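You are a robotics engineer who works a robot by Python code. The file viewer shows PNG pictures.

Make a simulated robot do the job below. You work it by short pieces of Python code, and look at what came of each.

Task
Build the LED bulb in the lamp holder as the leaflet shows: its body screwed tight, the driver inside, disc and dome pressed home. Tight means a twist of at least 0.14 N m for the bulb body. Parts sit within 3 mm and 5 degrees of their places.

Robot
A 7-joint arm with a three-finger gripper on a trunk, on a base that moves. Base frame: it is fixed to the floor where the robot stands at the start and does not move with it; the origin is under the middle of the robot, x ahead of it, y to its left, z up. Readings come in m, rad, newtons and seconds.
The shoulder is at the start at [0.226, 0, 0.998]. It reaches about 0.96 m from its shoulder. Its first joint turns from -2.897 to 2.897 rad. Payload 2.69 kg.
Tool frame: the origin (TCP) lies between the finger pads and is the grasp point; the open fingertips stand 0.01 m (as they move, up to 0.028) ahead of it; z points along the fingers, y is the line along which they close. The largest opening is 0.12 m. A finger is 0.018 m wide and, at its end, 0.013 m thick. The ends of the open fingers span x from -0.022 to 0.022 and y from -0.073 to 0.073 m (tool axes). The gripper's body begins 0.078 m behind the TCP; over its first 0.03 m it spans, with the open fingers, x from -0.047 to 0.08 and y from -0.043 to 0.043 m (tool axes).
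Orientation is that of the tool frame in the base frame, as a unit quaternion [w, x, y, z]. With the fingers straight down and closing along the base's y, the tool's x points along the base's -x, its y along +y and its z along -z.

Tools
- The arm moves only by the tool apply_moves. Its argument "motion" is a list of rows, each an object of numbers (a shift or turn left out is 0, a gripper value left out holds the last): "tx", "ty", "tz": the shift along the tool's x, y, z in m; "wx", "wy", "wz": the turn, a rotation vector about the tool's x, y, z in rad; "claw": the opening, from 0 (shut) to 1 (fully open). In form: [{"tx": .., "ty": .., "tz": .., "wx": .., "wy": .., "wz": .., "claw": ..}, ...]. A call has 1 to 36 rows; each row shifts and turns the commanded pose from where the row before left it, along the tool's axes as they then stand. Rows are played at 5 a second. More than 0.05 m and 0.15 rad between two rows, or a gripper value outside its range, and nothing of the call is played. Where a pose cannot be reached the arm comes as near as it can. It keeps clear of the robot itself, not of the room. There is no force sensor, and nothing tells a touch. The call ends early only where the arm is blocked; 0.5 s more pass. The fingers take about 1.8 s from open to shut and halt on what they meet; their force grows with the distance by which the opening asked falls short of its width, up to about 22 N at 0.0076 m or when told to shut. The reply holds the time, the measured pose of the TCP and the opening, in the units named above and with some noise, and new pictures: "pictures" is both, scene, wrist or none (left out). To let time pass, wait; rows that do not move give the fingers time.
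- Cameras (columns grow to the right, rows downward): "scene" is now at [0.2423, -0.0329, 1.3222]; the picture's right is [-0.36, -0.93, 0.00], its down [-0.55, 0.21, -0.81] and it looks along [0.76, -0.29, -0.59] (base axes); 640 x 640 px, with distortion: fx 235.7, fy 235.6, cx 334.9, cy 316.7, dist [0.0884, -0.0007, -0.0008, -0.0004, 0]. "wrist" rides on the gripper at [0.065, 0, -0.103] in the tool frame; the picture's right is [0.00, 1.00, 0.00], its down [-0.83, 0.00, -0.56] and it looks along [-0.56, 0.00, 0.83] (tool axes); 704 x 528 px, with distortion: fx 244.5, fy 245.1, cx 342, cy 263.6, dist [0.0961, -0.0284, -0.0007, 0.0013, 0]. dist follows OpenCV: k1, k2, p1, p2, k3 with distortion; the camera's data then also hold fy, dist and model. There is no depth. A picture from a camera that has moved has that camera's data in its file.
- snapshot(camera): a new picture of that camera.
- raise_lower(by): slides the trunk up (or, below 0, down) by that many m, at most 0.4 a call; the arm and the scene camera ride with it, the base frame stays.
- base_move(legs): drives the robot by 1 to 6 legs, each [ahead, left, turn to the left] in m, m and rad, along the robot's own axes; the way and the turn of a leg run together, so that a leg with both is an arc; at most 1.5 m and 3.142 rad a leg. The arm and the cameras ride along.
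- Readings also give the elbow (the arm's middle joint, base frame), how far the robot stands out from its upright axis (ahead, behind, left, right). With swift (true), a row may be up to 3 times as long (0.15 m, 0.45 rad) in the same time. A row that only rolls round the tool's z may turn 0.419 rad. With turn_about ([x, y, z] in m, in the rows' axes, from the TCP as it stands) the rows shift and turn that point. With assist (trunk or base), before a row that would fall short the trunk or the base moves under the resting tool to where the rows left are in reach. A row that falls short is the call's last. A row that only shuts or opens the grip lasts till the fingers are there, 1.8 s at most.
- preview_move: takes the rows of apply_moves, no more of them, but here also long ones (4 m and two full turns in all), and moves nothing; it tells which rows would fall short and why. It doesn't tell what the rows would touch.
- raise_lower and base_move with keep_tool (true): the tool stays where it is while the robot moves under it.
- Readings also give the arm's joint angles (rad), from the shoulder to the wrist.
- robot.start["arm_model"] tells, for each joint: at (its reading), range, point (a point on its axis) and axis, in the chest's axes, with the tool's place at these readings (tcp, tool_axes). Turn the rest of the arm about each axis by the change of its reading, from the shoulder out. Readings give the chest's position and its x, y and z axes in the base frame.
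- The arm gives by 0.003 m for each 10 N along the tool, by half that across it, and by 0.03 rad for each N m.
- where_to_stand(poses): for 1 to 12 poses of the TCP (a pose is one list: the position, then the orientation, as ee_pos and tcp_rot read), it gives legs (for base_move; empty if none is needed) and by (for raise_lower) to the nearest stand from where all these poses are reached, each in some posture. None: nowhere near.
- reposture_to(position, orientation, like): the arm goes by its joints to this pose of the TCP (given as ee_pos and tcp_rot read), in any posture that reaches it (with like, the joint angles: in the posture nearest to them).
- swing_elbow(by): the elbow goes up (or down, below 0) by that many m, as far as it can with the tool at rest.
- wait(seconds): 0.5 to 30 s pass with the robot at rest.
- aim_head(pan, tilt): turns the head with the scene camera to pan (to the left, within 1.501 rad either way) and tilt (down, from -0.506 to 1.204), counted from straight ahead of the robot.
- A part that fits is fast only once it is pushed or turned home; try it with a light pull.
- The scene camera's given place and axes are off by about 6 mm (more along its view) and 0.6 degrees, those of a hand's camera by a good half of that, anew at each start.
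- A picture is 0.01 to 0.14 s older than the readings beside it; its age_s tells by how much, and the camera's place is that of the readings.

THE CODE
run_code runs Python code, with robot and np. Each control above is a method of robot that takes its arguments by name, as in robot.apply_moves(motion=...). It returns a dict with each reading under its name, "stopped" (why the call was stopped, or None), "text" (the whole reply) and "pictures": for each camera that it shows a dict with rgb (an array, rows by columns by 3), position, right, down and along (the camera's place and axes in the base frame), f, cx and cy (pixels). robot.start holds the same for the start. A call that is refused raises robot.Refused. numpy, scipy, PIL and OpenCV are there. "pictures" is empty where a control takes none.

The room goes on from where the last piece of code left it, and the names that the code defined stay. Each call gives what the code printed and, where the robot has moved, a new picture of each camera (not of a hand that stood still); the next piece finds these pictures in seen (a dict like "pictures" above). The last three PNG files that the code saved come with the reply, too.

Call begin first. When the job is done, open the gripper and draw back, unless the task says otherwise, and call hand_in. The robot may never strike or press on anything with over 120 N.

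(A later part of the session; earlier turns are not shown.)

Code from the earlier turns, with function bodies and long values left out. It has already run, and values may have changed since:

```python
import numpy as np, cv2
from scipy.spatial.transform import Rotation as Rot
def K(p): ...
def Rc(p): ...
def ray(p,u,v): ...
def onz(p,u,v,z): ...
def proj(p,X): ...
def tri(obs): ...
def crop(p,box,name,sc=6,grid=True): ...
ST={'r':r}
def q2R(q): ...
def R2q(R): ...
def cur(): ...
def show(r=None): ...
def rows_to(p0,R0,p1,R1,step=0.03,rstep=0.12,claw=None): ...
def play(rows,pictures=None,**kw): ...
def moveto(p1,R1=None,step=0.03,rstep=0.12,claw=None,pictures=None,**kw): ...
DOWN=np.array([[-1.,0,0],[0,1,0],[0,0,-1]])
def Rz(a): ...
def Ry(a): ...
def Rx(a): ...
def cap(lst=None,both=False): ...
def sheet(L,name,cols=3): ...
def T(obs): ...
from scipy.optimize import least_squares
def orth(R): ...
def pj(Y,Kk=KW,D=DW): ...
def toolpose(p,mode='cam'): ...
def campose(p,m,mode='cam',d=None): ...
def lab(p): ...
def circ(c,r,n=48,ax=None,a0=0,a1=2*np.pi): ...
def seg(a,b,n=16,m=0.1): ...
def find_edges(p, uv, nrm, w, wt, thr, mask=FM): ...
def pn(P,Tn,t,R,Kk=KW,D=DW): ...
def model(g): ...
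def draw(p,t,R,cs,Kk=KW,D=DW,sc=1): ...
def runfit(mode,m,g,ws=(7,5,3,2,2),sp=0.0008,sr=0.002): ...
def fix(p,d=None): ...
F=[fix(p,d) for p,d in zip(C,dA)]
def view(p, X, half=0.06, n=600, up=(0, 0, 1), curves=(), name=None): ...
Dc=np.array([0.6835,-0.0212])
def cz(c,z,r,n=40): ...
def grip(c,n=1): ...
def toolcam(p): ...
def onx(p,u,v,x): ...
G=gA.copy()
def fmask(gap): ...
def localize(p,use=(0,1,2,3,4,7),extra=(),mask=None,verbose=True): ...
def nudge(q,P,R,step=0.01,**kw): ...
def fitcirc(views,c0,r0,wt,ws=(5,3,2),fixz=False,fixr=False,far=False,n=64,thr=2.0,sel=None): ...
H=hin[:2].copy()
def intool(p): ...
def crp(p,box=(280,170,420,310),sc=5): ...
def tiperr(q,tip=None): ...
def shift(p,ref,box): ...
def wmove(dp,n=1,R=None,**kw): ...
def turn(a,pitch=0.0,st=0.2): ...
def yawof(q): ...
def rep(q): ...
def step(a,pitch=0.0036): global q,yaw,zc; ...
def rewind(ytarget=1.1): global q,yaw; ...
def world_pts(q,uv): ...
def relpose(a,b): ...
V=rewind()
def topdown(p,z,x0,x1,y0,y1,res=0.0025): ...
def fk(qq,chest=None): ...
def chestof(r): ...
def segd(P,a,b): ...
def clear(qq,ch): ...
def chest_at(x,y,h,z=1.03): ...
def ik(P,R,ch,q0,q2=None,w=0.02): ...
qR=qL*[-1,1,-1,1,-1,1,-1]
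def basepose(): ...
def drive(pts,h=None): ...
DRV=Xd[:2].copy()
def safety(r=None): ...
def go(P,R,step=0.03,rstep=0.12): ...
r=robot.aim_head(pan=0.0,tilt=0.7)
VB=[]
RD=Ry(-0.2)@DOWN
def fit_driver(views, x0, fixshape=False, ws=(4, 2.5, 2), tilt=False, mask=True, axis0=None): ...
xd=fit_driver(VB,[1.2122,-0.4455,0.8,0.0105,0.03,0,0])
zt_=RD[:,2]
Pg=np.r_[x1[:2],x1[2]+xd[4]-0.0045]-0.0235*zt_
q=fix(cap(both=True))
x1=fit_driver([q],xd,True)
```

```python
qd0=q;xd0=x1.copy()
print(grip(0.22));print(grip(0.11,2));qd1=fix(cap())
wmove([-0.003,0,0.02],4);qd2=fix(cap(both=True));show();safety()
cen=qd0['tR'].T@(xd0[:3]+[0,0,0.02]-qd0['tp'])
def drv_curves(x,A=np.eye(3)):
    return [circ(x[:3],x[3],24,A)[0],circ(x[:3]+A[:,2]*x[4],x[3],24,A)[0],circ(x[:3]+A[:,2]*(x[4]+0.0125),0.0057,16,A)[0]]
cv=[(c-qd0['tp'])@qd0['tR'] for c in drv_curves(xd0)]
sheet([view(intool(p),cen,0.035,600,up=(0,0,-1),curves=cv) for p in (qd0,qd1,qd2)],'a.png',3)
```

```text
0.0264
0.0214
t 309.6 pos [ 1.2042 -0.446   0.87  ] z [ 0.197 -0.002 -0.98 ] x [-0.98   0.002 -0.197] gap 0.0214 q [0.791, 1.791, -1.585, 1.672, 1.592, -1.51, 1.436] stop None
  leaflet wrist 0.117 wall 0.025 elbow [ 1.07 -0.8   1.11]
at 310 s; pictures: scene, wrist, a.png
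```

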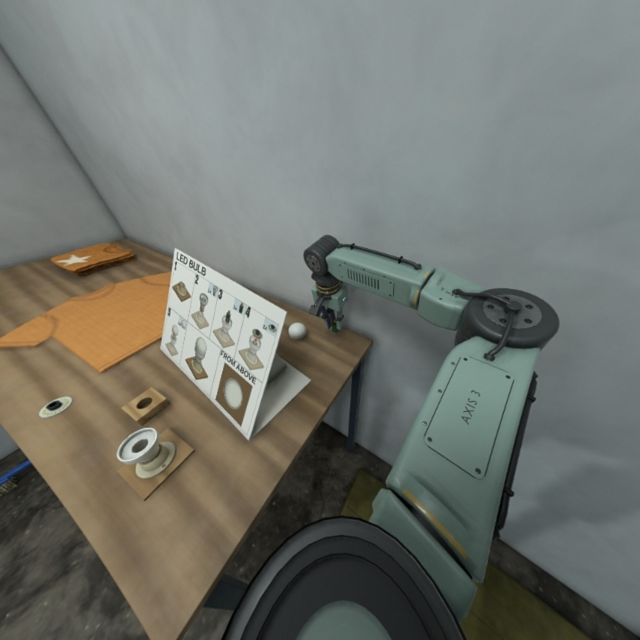

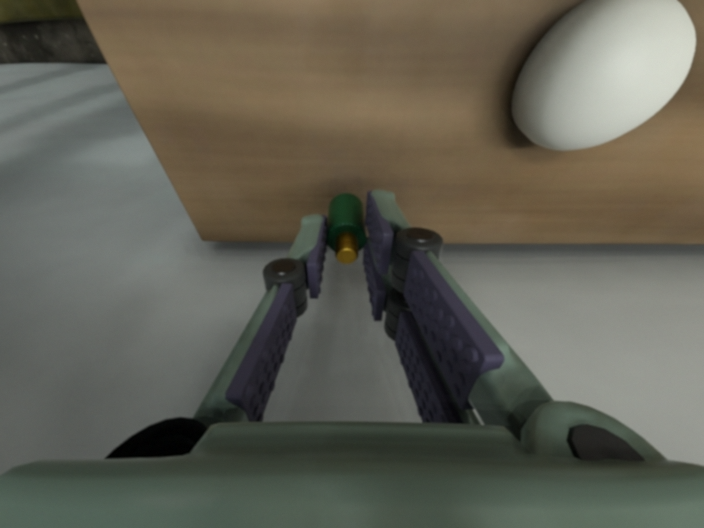

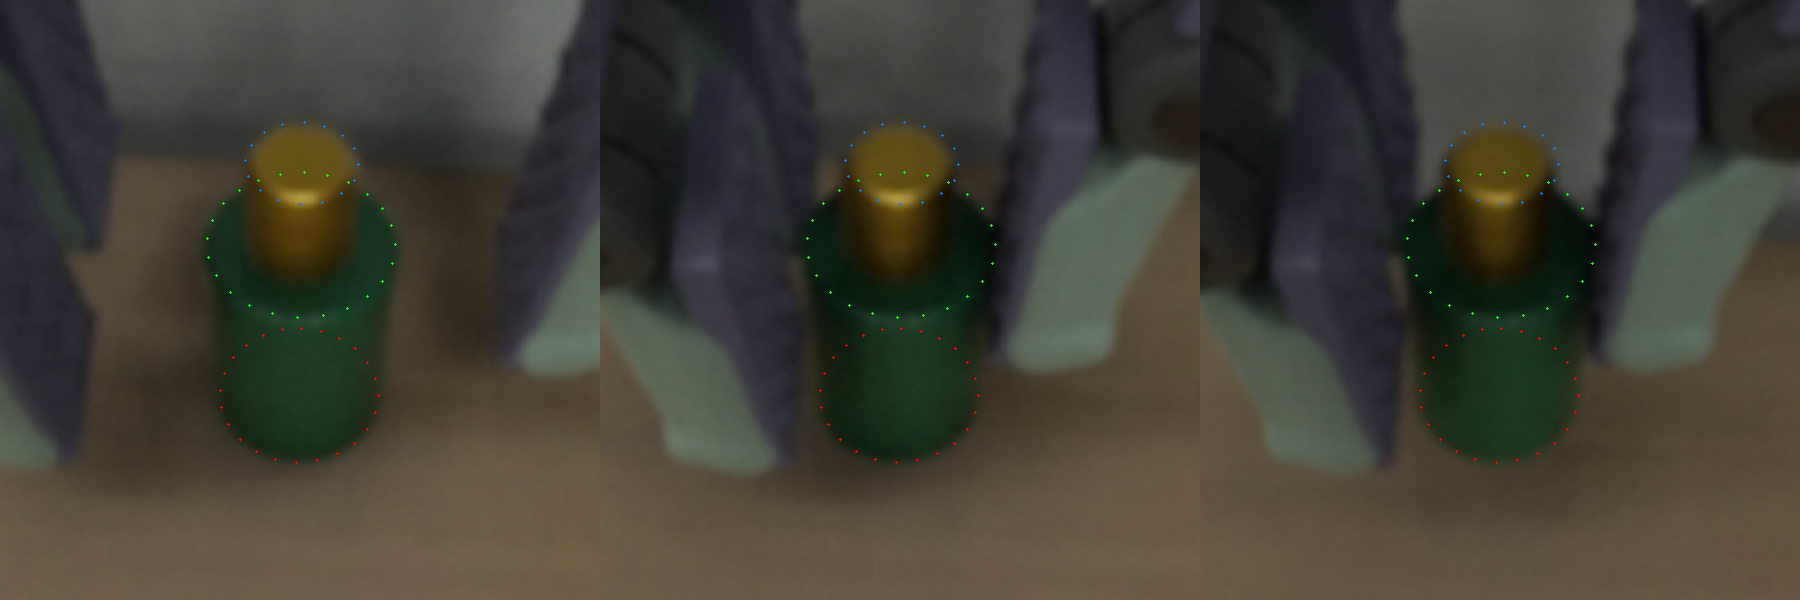

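```python
DB=qd0['tR'].T@(xd0[:3]-qd0['tp'])+[0,0.0003,0];DA=qd0['tR'].T@np.array([0,0,1.]);print(DB,DA)
go([1.18,-0.46,0.92],RD,0.02)
go([1.07,-0.70,0.99],Rz(0.3)@RD,0.025)
for (x,y,h) in [(0.53,-0.87,0.546),(0.53,-0.87,0.0),(0.53,-0.87,1.8),(0.42,-0.80,0),(0.42,-0.80,0.5),(0.42,-0.80,-0.3),(0.42,-0.80,1.4),(0.36,-0.72,0),(0.36,-0.72,1.2)]:
    ch=chest_at(x,y,h,1.02);sh=ch[0]+ch[1]@[0.1,0,0]
    out=[]
    for nm,P,R in(('hold',[*H,0.91],Rz(1)@RD),('hold',[*H,0.91],Rz(1)@DOWN),('disc',[*Dc,0.83],Rz(1)@DOWN)):
        for q2 in(1.7,1.95):
            qq,e=ik(np.array(P),R,ch,qR+[-0.5,0,0,0,0,0,0],q2);c=clear(qq,ch);out.append((nm,q2,float(round(e,2)),float(min(c.values())),float(qq[3].round(2))))
    print((x,y,h),sh.round(2),out)
```

```text
[0.00481038 0.00026465 0.0493964 ] [-1.98679789e-01 -7.09716975e-04 -9.80064201e-01]
t 311.1 pos [ 1.1785 -0.4613  0.9203] z [ 0.199  0.    -0.98 ] x [-0.98   0.    -0.199] gap 0.0214 q [0.845, 1.868, -1.494, 1.745, 1.676, -1.569, 1.463] stop None
  leaflet cam 0.077 wall 0.05 elbow [ 1.06 -0.81  1.13]
t 313.8 pos [ 1.0711 -0.7001  0.9912] z [ 0.192  0.059 -0.98 ] x [-0.936 -0.288 -0.201] gap 0.0214 q [1.628, 1.777, -1.033, 2.283, 1.918, -1.709, 0.997] stop None
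  leaflet fing 0.173 wall 0.146 elbow [ 0.91 -1.04  1.11]
(0.53, -0.87, 0.546) [ 0.72 -0.75  1.02] [('hold', 1.7, 0.0, -0.02, 2.15), ('hold', 1.95, 0.0, 0.048, 2.15), ('hold', 1.7, 0.0, -0.027, 2.02), ('hold', 1.95, 0.0, 0.043, 2.02), ('disc', 1.7, 0.07, 0.133, 0.2), ('disc', 1.95, 0.12, 0.133, 0.51)]
(0.53, -0.87, 0.0) [ 0.76 -0.87  1.02] [('hold', 1.7, 0.0, 0.023, 1.74), ('hold', 1.95, 0.0, 0.07, 1.74), ('hold', 1.7, 0.0, 0.015, 1.58), ('hold', 1.95, 0.0, 0.063, 1.58), ('disc', 1.7, 0.84, 0.122, 0.2), ('disc', 1.95, 0.85, 0.122, 0.28)]
(0.53, -0.87, 1.8) [ 0.48 -0.65  1.02] [('hold', 1.7, 0.0, 0.097, 2.24), ('hold', 1.95, 0.0, 0.097, 2.24), ('hold', 1.7, 0.0, 0.097, 2.09), ('hold', 1.95, 0.0, 0.097, 2.09), ('disc', 1.7, 0.0, 0.134, 1.02), ('disc', 1.95, 0.0, 0.134, 1.02)]
(0.42, -0.8, 0) [ 0.65 -0.8   1.02] [('hold', 1.7, 0.0, 0.05, 1.99), ('hold', 1.95, 0.0, 0.094, 1.99), ('hold', 1.7, 0.0, 0.039, 1.83), ('hold', 1.95, 0.0, 0.084, 1.83), ('disc', 1.7, 0.37, 0.132, 0.2), ('disc', 1.95, 0.39, 0.132, 0.35)]
(0.42, -0.8, 0.5) [ 0.62 -0.69  1.02] [('hold', 1.7, 0.0, 0.041, 2.31), ('hold', 1.95, 0.0, 0.092, 2.31), ('hold', 1.7, 0.0, 0.027, 2.17), ('hold', 1.95, 0.0, 0.079, 2.17), ('disc', 1.7, 0.0, 0.131, 0.93), ('disc', 1.95, 0.0, 0.134, 0.93)]
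(0.42, -0.8, -0.3) [ 0.64 -0.87  1.02] [('hold', 1.7, 0.0, 0.079, 1.74), ('hold', 1.95, 0.0, 0.097, 1.74), ('hold', 1.7, 0.0, 0.069, 1.57), ('hold', 1.95, 0.0, 0.097, 1.57), ('disc', 1.7, 0.81, 0.129, 0.2), ('disc', 1.95, 0.82, 0.13, 0.29)]
(0.42, -0.8, 1.4) [ 0.46 -0.58  1.02] [('hold', 1.7, 0.0, 0.097, 2.35), ('hold', 1.95, 0.0, 0.097, 2.35), ('hold', 1.7, 0.0, 0.097, 2.21), ('hold', 1.95, 0.0, 0.097, 2.21), ('disc', 1.7, 0.0, 0.134, 1.37), ('disc', 1.95, 0.0, 0.134, 1.37)]
(0.36, -0.72, 0) [ 0.59 -0.72  1.02] [('hold', 1.7, 0.0, 0.069, 2.2), ('hold', 1.95, 0.0, 0.097, 2.2), ('hold', 1.7, 0.0, 0.054, 2.05), ('hold', 1.95, 0.0, 0.097, 2.05), ('disc', 1.7, 0.0, 0.134, 0.62), ('disc', 1.95, 0.03, 0.134, 0.68)]
(0.36, -0.72, 1.2) [ 0.44 -0.51  1.02] [('hold', 1.7, 0.0, 0.097, 2.43), ('hold', 1.95, 0.0, 0.097, 2.43), ('hold', 1.7, 0.0, 0.097, 2.3), ('hold', 1.95, 0.0, 0.097, 2.3), ('disc', 1.7, 0.0, 0.134, 1.62), ('disc', 1.95, 0.0, 0.134, 1.62)]
at 314 s; pictures: scene, wrist
```

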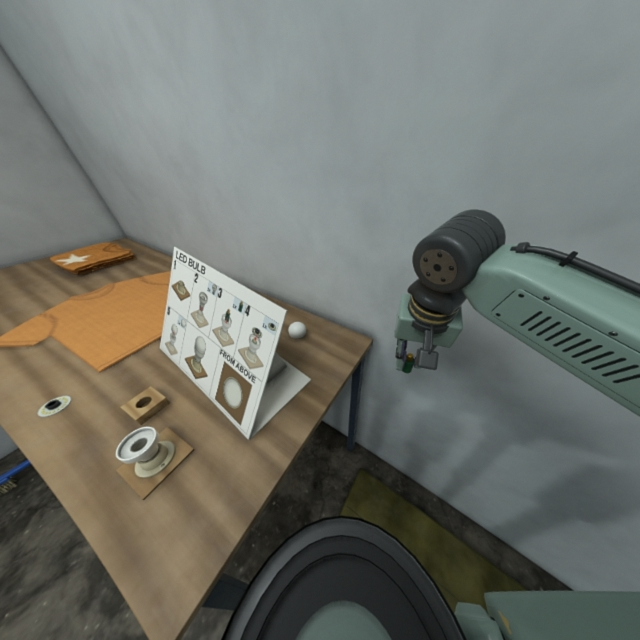

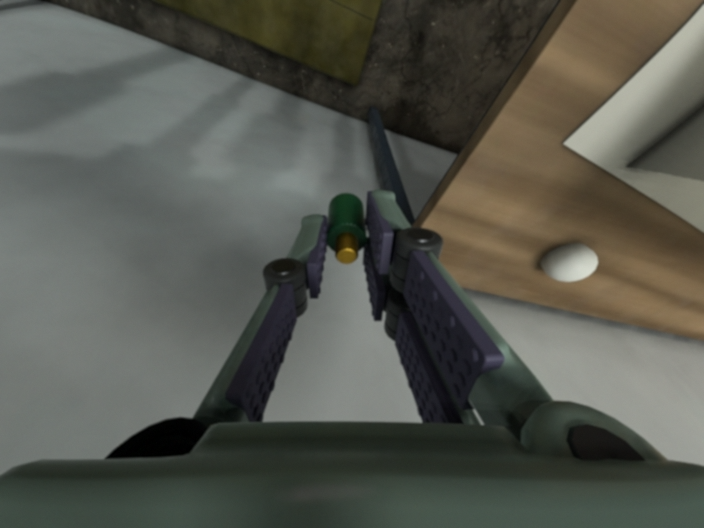

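```python
b_=basepose();Pr=np.r_[b_[:2],0]+Rz(b_[2])@[0.43,-0.22,1.02]
go(Pr,Rz(0.2)@RD,0.025)
def sweep(path):
    qq=ST['r']['joint angles'];z=ST['r']['chest position'][2];m=1
    for a,b in zip(path[:-1],path[1:]):
        for t in np.linspace(0,1,12):
            x,y,h=np.array(a)*(1-t)+np.array(b)*t;m=min(m,min(clear(qq,chest_at(x,y,h,z)).values()))
    return m
m=sweep([basepose(),(0.42,-0.80,0.546),(0.42,-0.80,1.4)]);print('sweep clearance',m)
if m>0.05:
    r=drive([(0.42,-0.80)],1.4);show();safety()
    r=robot.aim_head(pan=-0.45,tilt=0.85);ST['r']=r
```

```text
t 315.7 pos [ 1.0122 -0.8351  1.0182] z [ 0.19   0.044 -0.981] x [-0.96  -0.2   -0.194] gap 0.0214 q [2.065, 1.679, -0.855, 2.342, 2.046, -1.829, 0.749] stop None
  leaflet fing 0.282 wall 0.208 elbow [ 0.77 -1.1   1.09]
sweep clearance 0.096
base [0.4187, -0.7969, 1.409] None
t 319.4 pos [ 0.7119 -0.4109  1.0173] z [ 0.093  0.172 -0.981] x [-0.48  -0.855 -0.196] gap 0.0214 q [2.065, 1.679, -0.855, 2.342, 2.046, -1.829, 0.749] stop None
  leaflet fing 0.149 wall 0.431 elbow [ 0.75 -0.77  1.09]
at 321 s; pictures: scene, wrist
```

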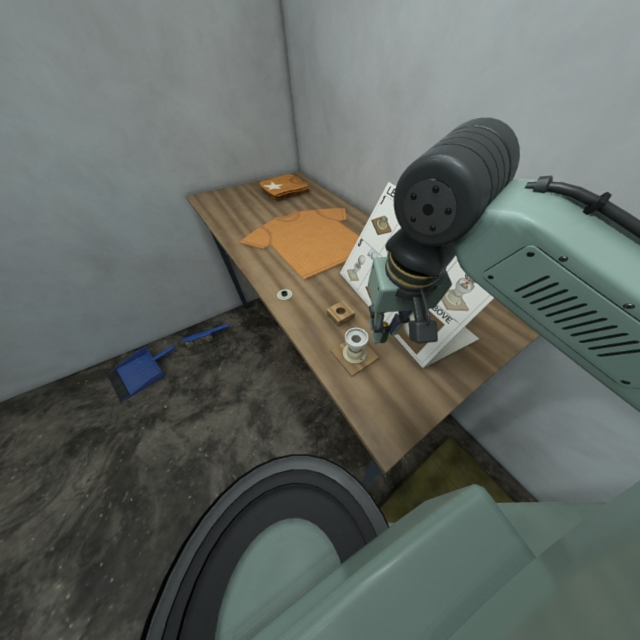

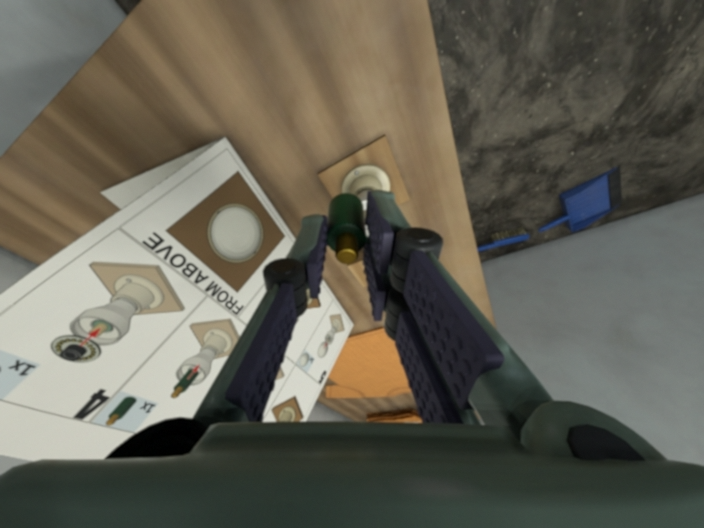

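```python
bore=fitcirc(V,[*H,0.872],0.0112,(1,0,0),ws=(3,2))
rim=fitcirc(V,[*H,0.8795],0.0274,(0,.7,1.5),far=True,fixr=True)
BC=(bore[:2]+rim[:2]+H)/3;print(BC)
def Rfor(axis_tool,yaw):
    # tool orientation in which axis_tool points straight up
    a=axis_tool/np.linalg.norm(axis_tool);b=DOWN@a;v=np.cross(b,[0,0,1]);Rr=Rot.from_rotvec(v/np.linalg.norm(v)*np.arcsin(np.linalg.norm(v))).as_matrix() if np.linalg.norm(v)>1e-9 else np.eye(3)
    return Rz(yaw)@Rr@DOWN
RI=Rfor(DA,1.0)
go(np.r_[BC,0.93]-RI@DB,RI);
go(np.r_[BC,0.895]-RI@DB,RI,0.015);q=localize(cap(both=True));tiperr(q,DB);print(q['tR']@DA)
cv=[(c-qd0['tp'])@qd0['tR'] for c in drv_curves(xd0)]
sheet([view(intool(q),cen,0.035,600,up=(0,0,-1),curves=cv),view(q,[*BC,0.88],0.045,600,curves=[cz(BC,rim[2],rim[3]),cz(BC,bore[2],bore[3])]),view(q['scene'],[*BC,0.89],0.06,600,curves=[cz(BC,rim[2],rim[3])])],'a.png',3)
```

```text
circ [ 0.7252 -0.3289  0.8712  0.0113] n 187 rms 0.73
 circ [ 0.7251 -0.329   0.8797  0.0274] n 108 rms 0.89
[ 0.72519701 -0.32880956]
t 322.4 pos [ 0.7216 -0.3341  0.9796] z [ 0.107  0.166 -0.98 ] x [-0.536 -0.821 -0.198] gap 0.0214 q [1.909, 1.799, -1.082, 2.286, 1.916, -1.641, 0.873] stop None
  leaflet fing 0.134 wall 0.41 elbow [ 0.78 -0.71  1.12]
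t 323.5 pos [ 0.7216 -0.3333  0.9442] z [ 0.106  0.167 -0.98 ] x [-0.526 -0.827 -0.198] gap 0.0214 q [1.909, 1.749, -1.162, 2.334, 1.833, -1.606, 0.88] stop None
  leaflet fing 0.117 wall 0.405 elbow [ 0.78 -0.71  1.1 ]
 loc d [ 0.2  0.5 -0.1  0.  -0.3 -0.8] n [0, 9, 0, 16, 28, 15] rms 0.4 tp [ 0.7216 -0.3316  0.9448] z [ 0.1044  0.1674 -0.9804]
 tip [ 0.724  -0.3272  0.8954] err mm [-1.3  1.4] tilt [0.1044 0.1674]
[ 3.10182334e-03 -2.49988476e-04  9.99995158e-01]
at 324 s; pictures: scene, wrist, a.png
```

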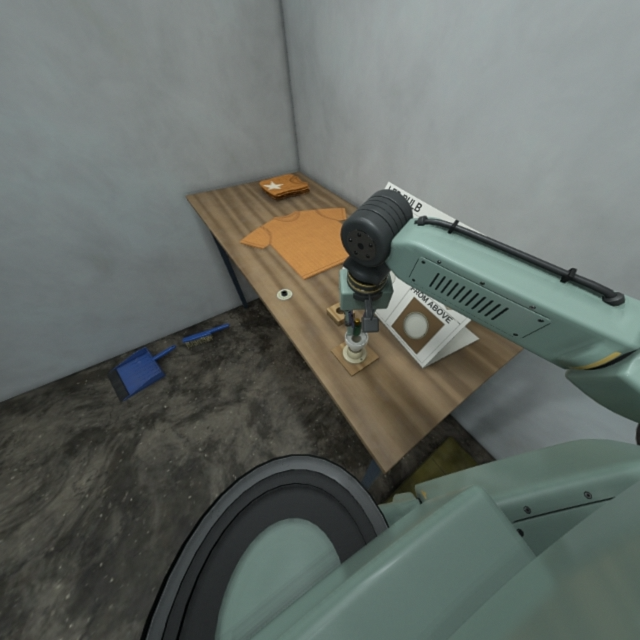

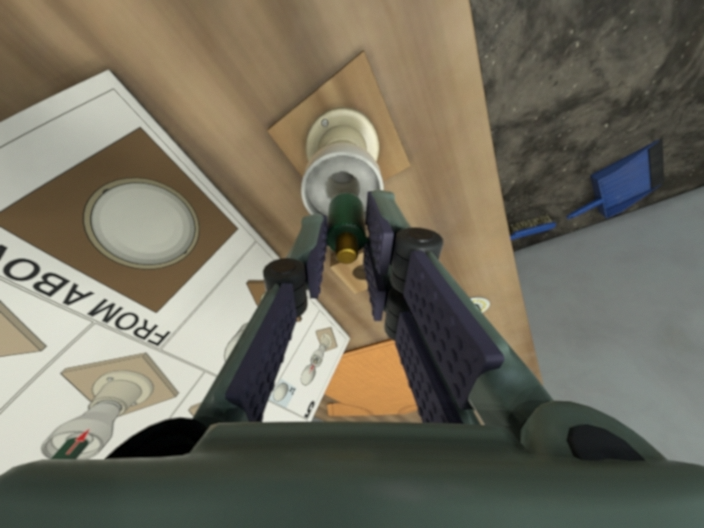

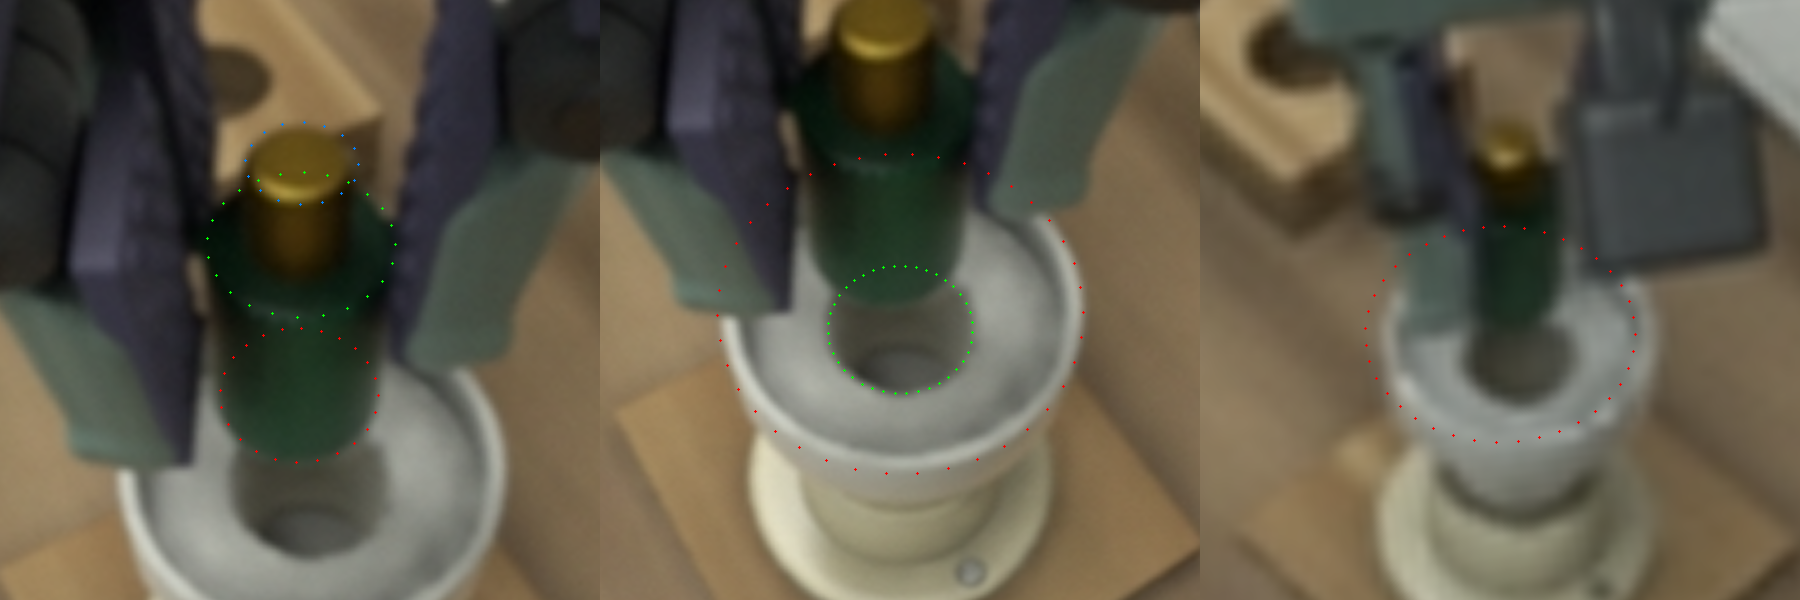

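```python
DB[1]=0.00045
def servo(tipw,tipt,R,tol=0.0004,n=4,extra=()):
    global q
    for k in range(n):
        t=q['tp']+q['tR']@tipt;e=np.array(tipw)-t
        if np.linalg.norm(e[:2])<tol and abs(e[2])<0.001: break
        if k==0: nudge(q,np.array(tipw)-R@tipt,R,0.008)
        else: wmove(e)
        q=localize(cap(both=True),verbose=False,extra=extra);t=q['tp']+q['tR']@tipt
        print(' err mm',((t-tipw)*1000).round(2),'rot err',Rot.from_matrix(q['tR']@R.T).as_rotvec().round(4))
BORE=[circ(np.r_[BC,bore[2]],bore[3],40)+((1,0,0),)]
servo(np.r_[BC,0.8755],DB,RI)
def look_drv(name='a.png'):
    sheet([view(intool(q),cen,0.035,600,up=(0,0,-1),curves=cv),view(q,[*BC,0.875],0.03,600,curves=[cz(BC,bore[2],bore[3]),circ(q['tp']+q['tR']@DB,0.0105,24)[0]]),view(q['scene'],[*BC,0.89],0.05,600)],name,3)
look_drv()
```

```text
err mm [ 0.79  0.28 -0.47] rot err [ 0.0028 -0.0103  0.0043]
 err mm [-0.59  0.21  0.45] rot err [ 0.0005 -0.0097  0.0052]
 err mm [ 0.23 -0.51  0.54] rot err [ 0.0019 -0.0096  0.0036]
 err mm [ 0.31 -0.47 -0.57] rot err [ 0.0013 -0.009   0.0051]
at 327 s; pictures: scene, wrist, a.png
```

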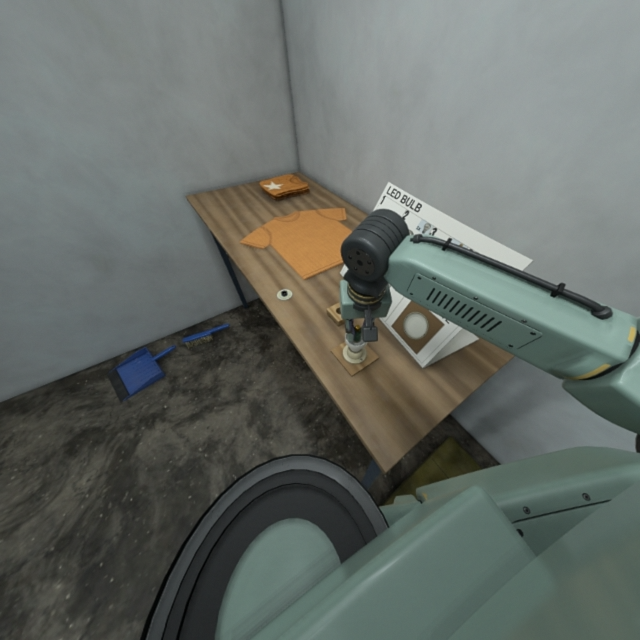

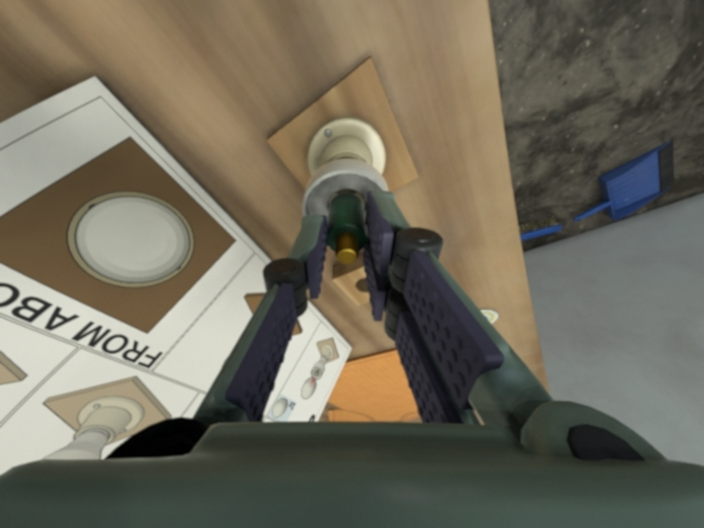

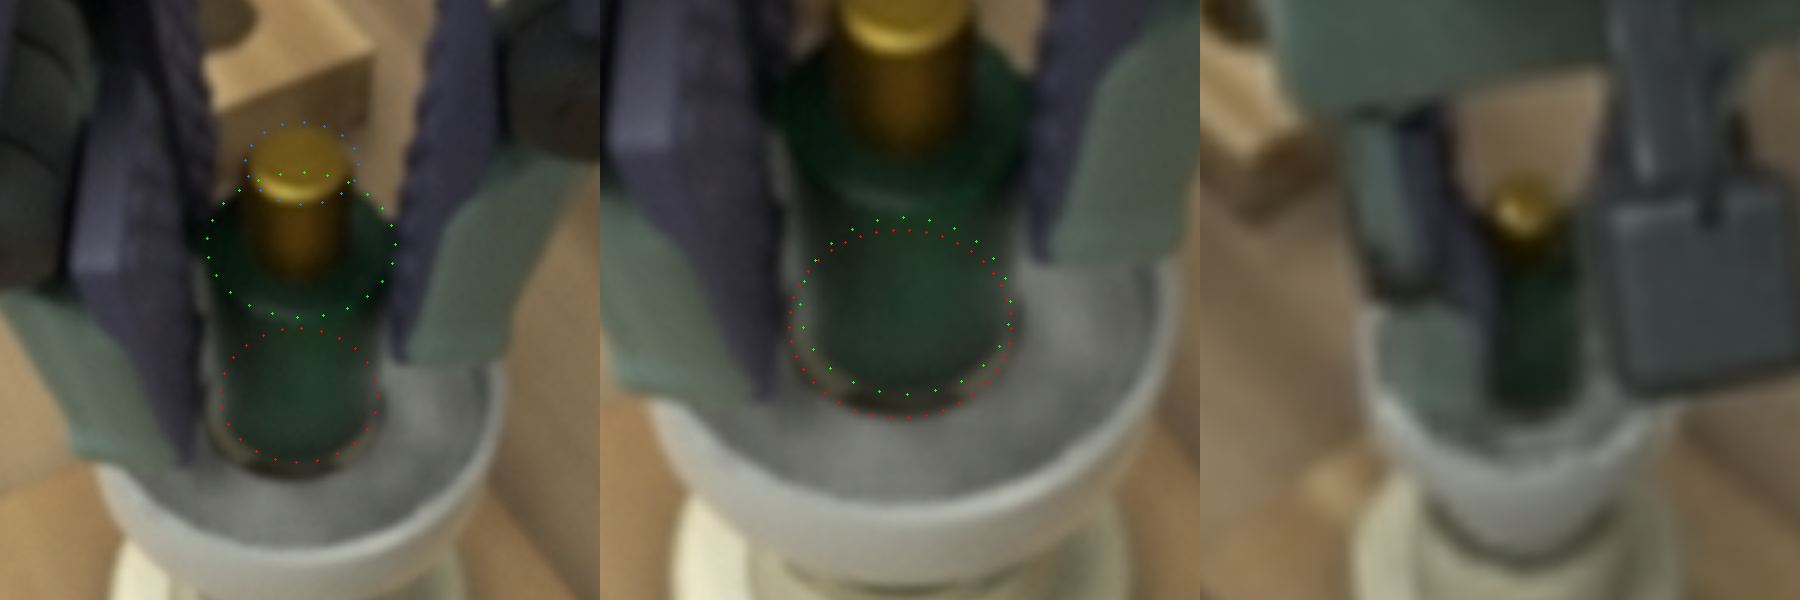

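```python
refd=q;DBOX=(334,215,358,266)
t=q['tp']+q['tR']@DB;zc=t[2]
for k in range(7):
    t=q['tp']+q['tR']@DB;e=(BC-t[:2])*0.6
    dz=max(-0.002,0.8632-zc)
    if dz>-0.0003: break
    wmove([e[0],e[1],dz]);zc+=dz;q=localize(cap(both=True),verbose=False);t=q['tp']+q['tR']@DB
    sh=shift(q,refd,DBOX);print('zc',round(zc,4),'tip',t.round(4),'err',((t[:2]-BC)*1000).round(2),'sh',sh,q['gap'])
    if t[2]-zc>0.0018 or np.hypot(*sh[:2])>1.0: break
look_drv()
```

```text
zc 0.8729 tip [ 0.7246 -0.3286  0.8728] err [-0.64  0.17] sh [0.03 0.02 1.  ] 0.0214
zc 0.8709 tip [ 0.7253 -0.3283  0.8719] err [0.13 0.54] sh [0.02 0.02 1.  ] 0.0214
zc 0.8689 tip [ 0.7252 -0.3287  0.8693] err [0.03 0.12] sh [-0.06  0.03  0.98] 0.0214
zc 0.8669 tip [ 0.7251 -0.3288  0.8672] err [-0.05  0.05] sh [-0.03  0.02  0.96] 0.0214
zc 0.8649 tip [ 0.725  -0.3288  0.8651] err [-0.15  0.04] sh [-0.12  0.06  0.96] 0.0214
zc 0.8632 tip [ 0.7252 -0.3287  0.8637] err [-0.    0.06] sh [-0.05  0.06  0.94] 0.0214
at 332 s; pictures: scene, wrist, a.png
```

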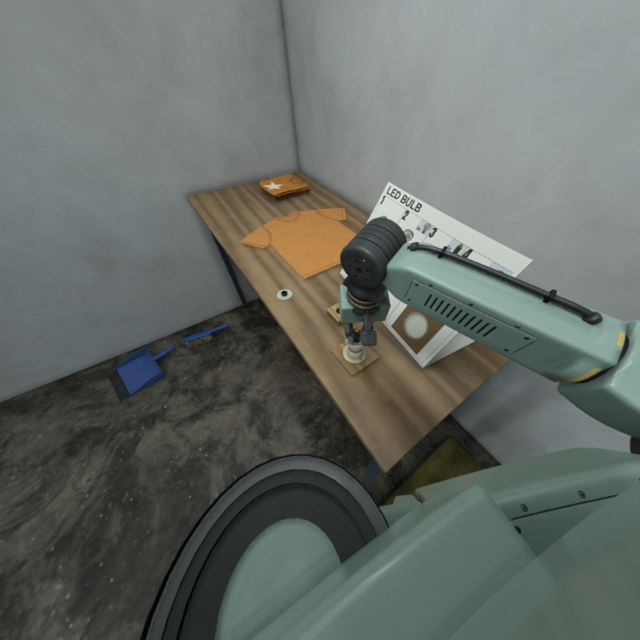

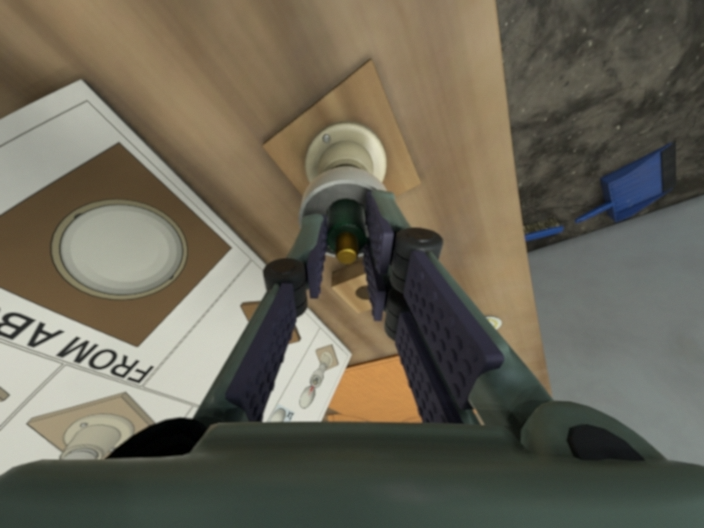

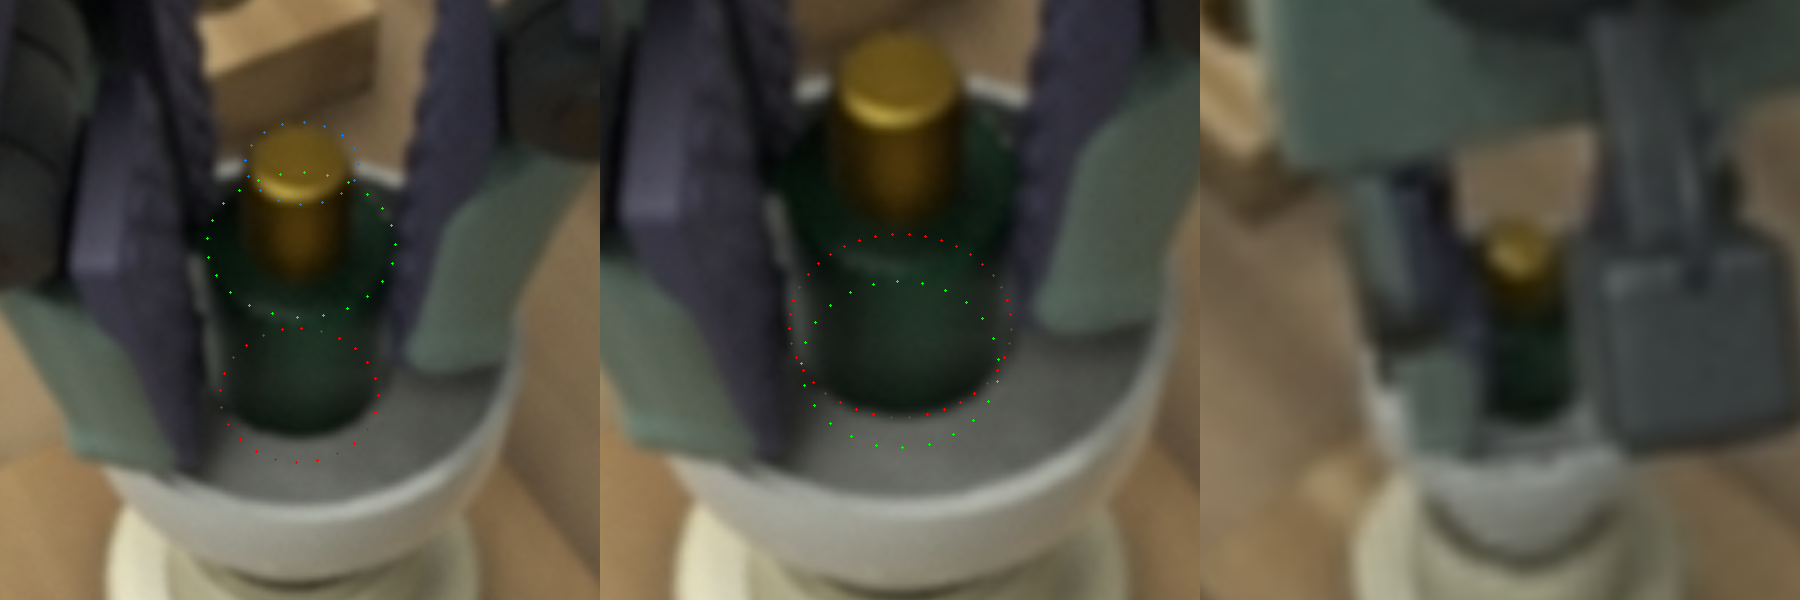

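```python
print(grip(0.225,3));q=localize(cap(both=True));qr1=q
wmove([0,0,0.03],3);grip(0.6);q=localize(cap(both=True))
sheet([view(qr1,[*BC,0.875],0.035,600,curves=[cz(BC,bore[2],bore[3])]),view(q,[*BC,0.875],0.035,600,curves=[cz(BC,bore[2],bore[3]),cz(BC,bore[2]+0.0125,0.0057,16)]),view(q['scene'],[*BC,0.88],0.05,600)],'a.png',3)
```

```text
0.0265
 loc d [-0.5  0.1 -0.4 -0.   0.4  0.1] n [0, 6, 0, 16, 33, 14] rms 0.38 tp [ 0.7224 -0.3333  0.913 ] z [ 0.116   0.1687 -0.9788]
 loc d [-0.2 -0.7  0.2 -0.   0.5 -0.2] n [0, 9, 0, 15, 31, 9] rms 0.41 tp [ 0.7223 -0.3334  0.9431] z [ 0.1164  0.167  -0.9791]
at 336 s; pictures: scene, wrist, a.png
```

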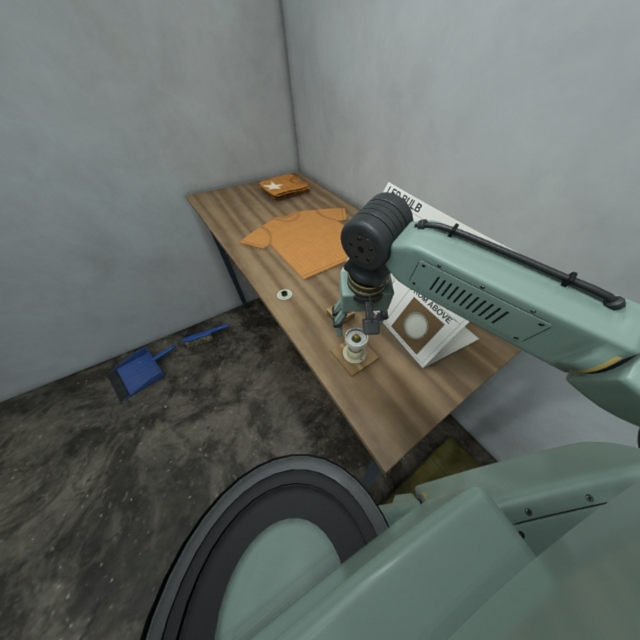

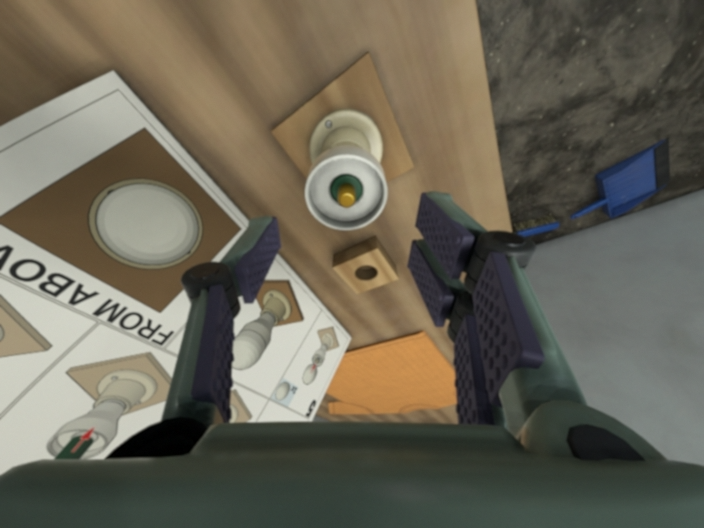

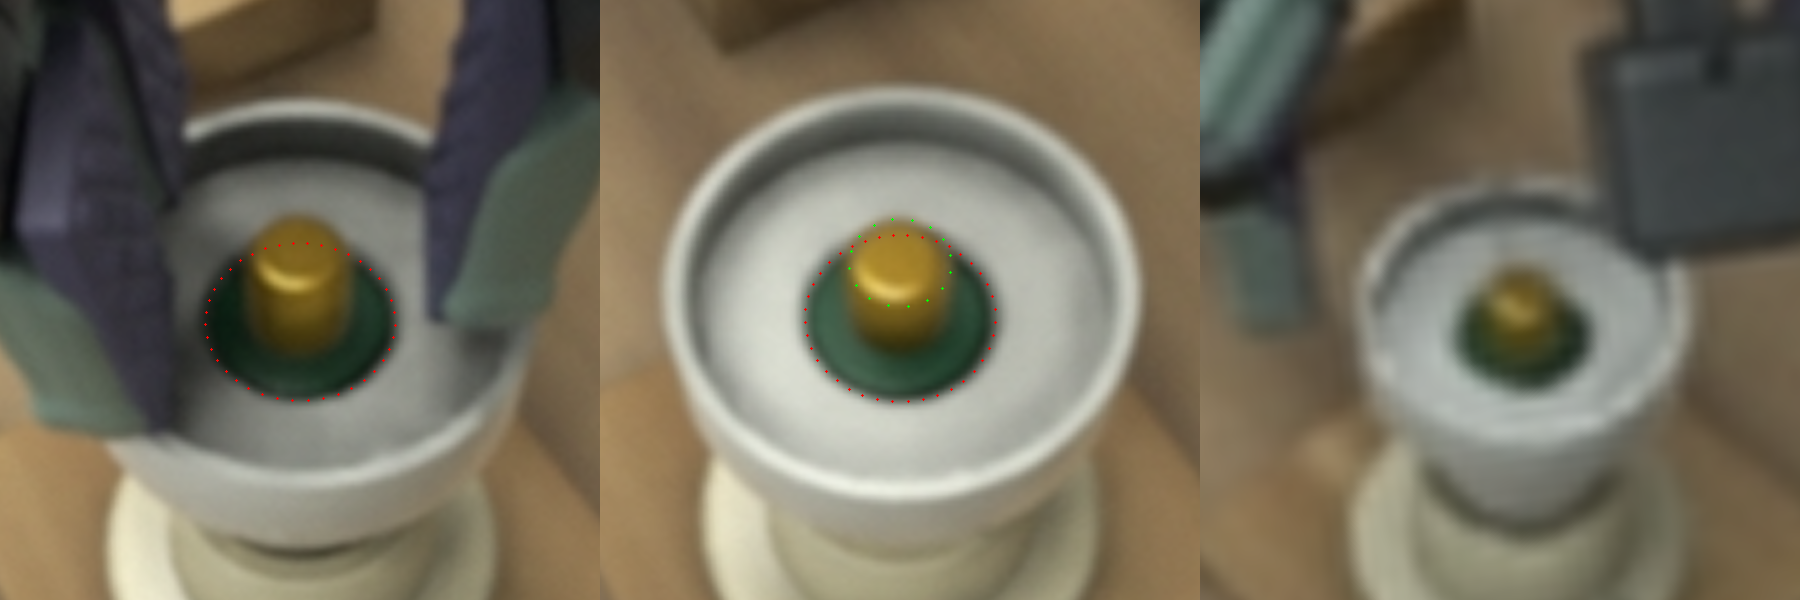

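```python
VD=[q]
go([*BC,0.95],Rz(0.2)@DOWN);VD.append(localize(cap()))
go([0.69,-0.18,0.96],Rz(0.8)@DOWN)
go([0.68,-0.06,0.90],Rz(1.4)@DOWN);VK=[localize(cap())]
go([0.68,-0.03,0.865],Rz(0.6)@DOWN);VK.append(localize(cap()))
go([0.70,-0.03,0.86],Rz(1.5)@Ry(-0.45)@DOWN);VK.append(localize(cap()))
VK0=[F[14],F[12]]
sheet([view(p,[*Dc,0.806],0.033,600,curves=[cz(Dc,0.8011,0.0243),cz(Dc,0.812,0.0097,24),cz(Dc,0.812,0.0062,16)]) for p in VK+VK0+VD[:0]],'a.png',3)
```

```text
t 337.9 pos [ 0.7268 -0.3289  0.9484] z [-0.006 -0.001 -1.   ] x [-0.981 -0.193  0.006] gap 0.0723 q [1.843, 1.908, -1.276, 2.173, 2.018, -1.609, 1.599] stop None
  leaflet fing 0.144 wall 0.41 elbow [ 0.78 -0.69  1.16]
 loc d [-0.2 -0.6 -0.2 -0.4  0.2 -0.6] n [0, 2, 0, 1, 31, 15] rms 0.46 tp [ 0.7255 -0.3288  0.9487] z [-0.0046 -0.0012 -1.    ]
t 339.7 pos [ 0.6881 -0.1795  0.9607] z [ 0.003 -0.001 -1.   ] x [-0.696 -0.718 -0.001] gap 0.0723 q [1.354, 1.899, -1.368, 1.857, 1.944, -1.665, 1.157] stop None
  leaflet upper 0.155 wall 0.392 elbow [ 0.79 -0.52  1.15]
t 341.3 pos [ 0.6809 -0.0606  0.9002] z [-0.003  0.    -1.   ] x [-0.168 -0.986  0.   ] gap 0.0723 q [1.021, 1.768, -1.503, 1.52, 1.768, -1.648, 0.513] stop None
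  leaflet upper 0.153 wall 0.415 elbow [ 0.77 -0.41  1.1 ]
 loc d [-0.1  0.   0.   0.   0.   0.1] n [0, 0, 0, 0, 0, 5] rms 0.35 tp [ 0.6809 -0.0603  0.8996] z [-2.6e-03 -7.0e-04 -1.0e+00]
t 343.5 pos [ 0.6794 -0.0303  0.8654] z [ 0.002  0.001 -1.   ] x [-0.828 -0.56  -0.002] gap 0.0723 q [0.937, 1.759, -1.597, 1.417, 1.759, -1.576, 1.288] stop None
  leaflet fing 0.16 wall 0.429 elbow [ 0.76 -0.38  1.09]
 loc d [ 1.2 -0.  -0.1 -0.  -0.3 -0. ] n [0, 0, 0, 0, 0, 5] rms 0.24 tp [ 0.68   -0.0306  0.8651] z [ 0.0035 -0.0011 -1.    ]
t 346.0 pos [ 0.6994 -0.0301  0.8614] z [ 0.036  0.438 -0.898] x [-0.06  -0.896 -0.44 ] gap 0.0723 q [1.229, 1.688, -1.546, 1.803, 1.464, -1.171, 0.524] stop None
  leaflet upper 0.105 wall 0.383 elbow [ 0.8  -0.48  1.07]
 loc d [ 0.7 -0.  -0.5  0.1 -0.3  0.2] n [0, 0, 0, 0, 0, 5] rms 0.23 tp [ 0.6999 -0.0292  0.8601] z [ 0.0371  0.4357 -0.8993]
at 346 s; pictures: scene, wrist, a.png
```

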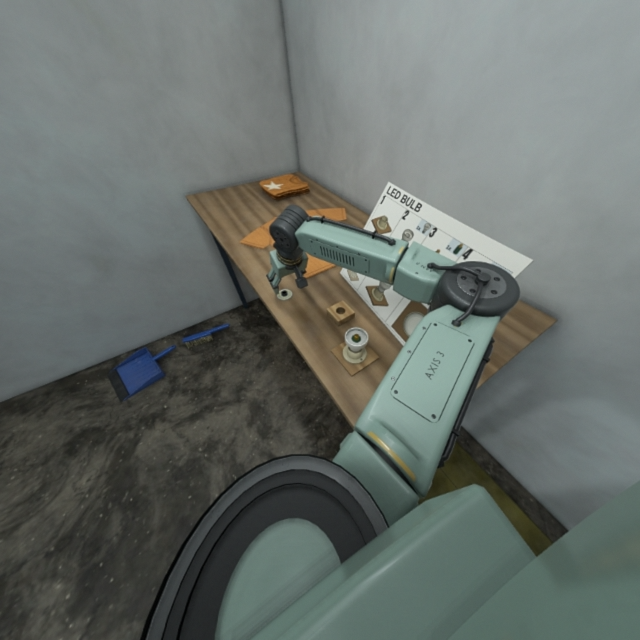

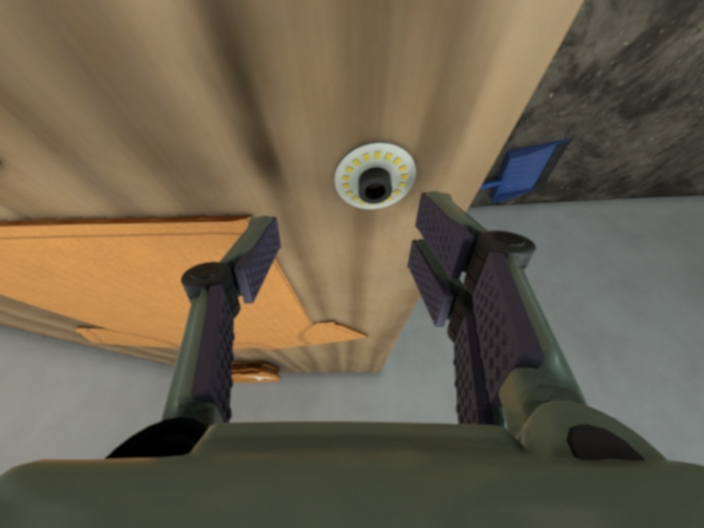

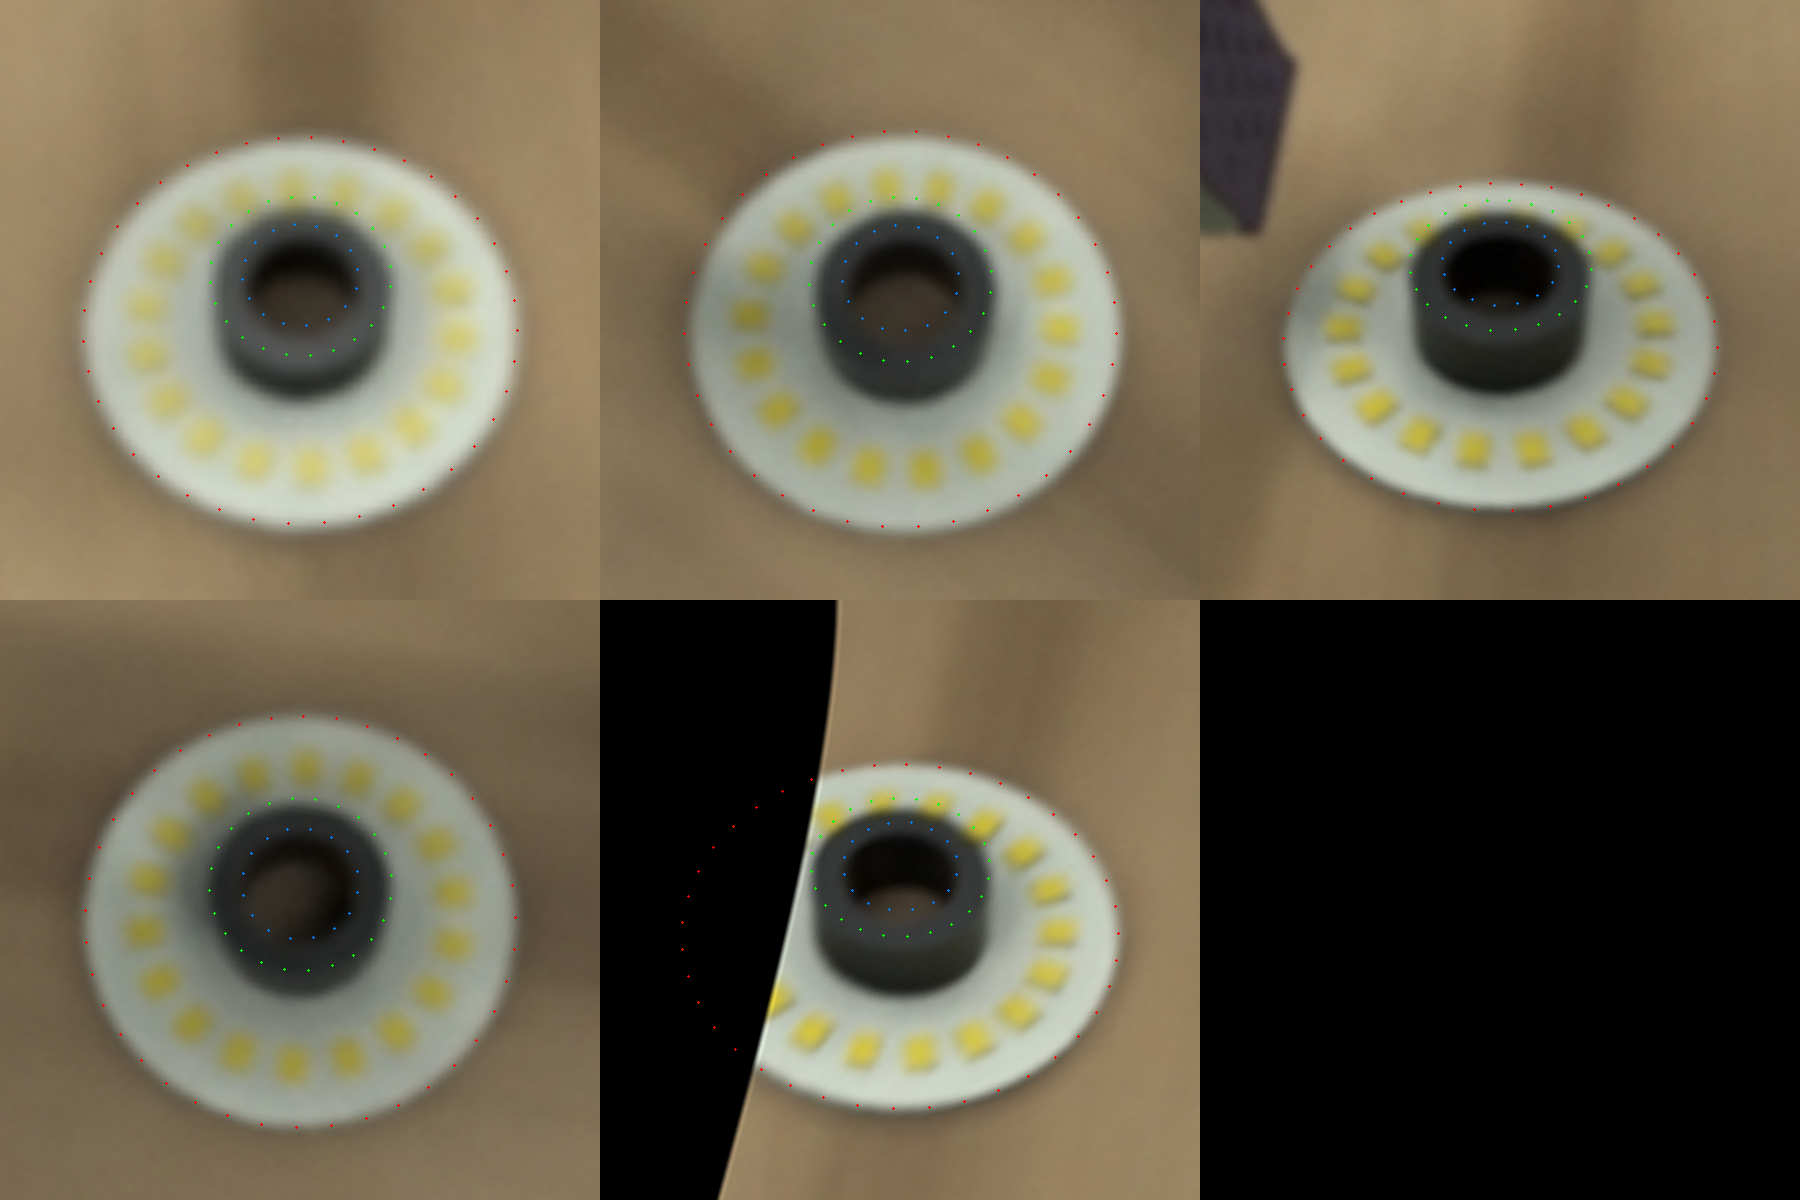

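```python
DISC=circ(G[20:23],G[23])+((-.7,1.5,1),)
VK=[localize(p_,use=(6,7)) for p_ in [dict(p,position=None) for p in []]] or VK
dsk=fitcirc(VK+VK0,G[20:23],G[23],(-.7,1.5,1),ws=(3,2))
hub=fitcirc(VK+VK0,[*Dc,0.8103],0.0097,(1,0,0),ws=(2.5,2),far=True)
hub0=fitcirc(VK+VK0,[*Dc,0.8012],0.0097,(1,0,0),ws=(2.5,2),far=-1)
hole=fitcirc(VK+VK0,[*Dc,0.8103],0.006,(1,0,0),ws=(1.5,1.5),far=True,thr=1)
pin=fitcirc(VD+[qr1],[*BC,0.8837],0.0057,(0,0,-1),ws=(2,1.5),far=True,fixr=True)
gt=fitcirc(VD+[qr1],[*BC,0.8712],0.0113,(1,0,0),ws=(2,1.5),far=-1)
rin=fitcirc(VD+V,[*BC,0.8797],0.025,(1,0,0),ws=(1.5,1.5),far=True)
sheet([view(p,[*BC,0.875],0.035,600,curves=[cz(BC,0.8797,0.025),cz(pin,pin[2],0.0057,16),cz(BC,0.8712,0.0105,24)]) for p in VD+[qr1]],'a.png',3)
```

```text
circ [ 0.6835 -0.0213  0.8013  0.0242] n 296 rms 0.75
 circ [ 0.6835 -0.0213  0.8102  0.0096] n 171 rms 0.76
 circ [ 0.6836 -0.0214  0.8017  0.0098] n 176 rms 0.75
 circ [ 0.6835 -0.0214  0.8106  0.0059] n 176 rms 0.78
 circ [ 0.7252 -0.3283  0.8818  0.0057] n 108 rms 0.65
 circ [ 0.7252 -0.3286  0.8712  0.0116] n 100 rms 0.36
 circ [ 0.725  -0.3289  0.8803  0.0243] n 156 rms 0.71
at 346 s; pictures: a.png
```

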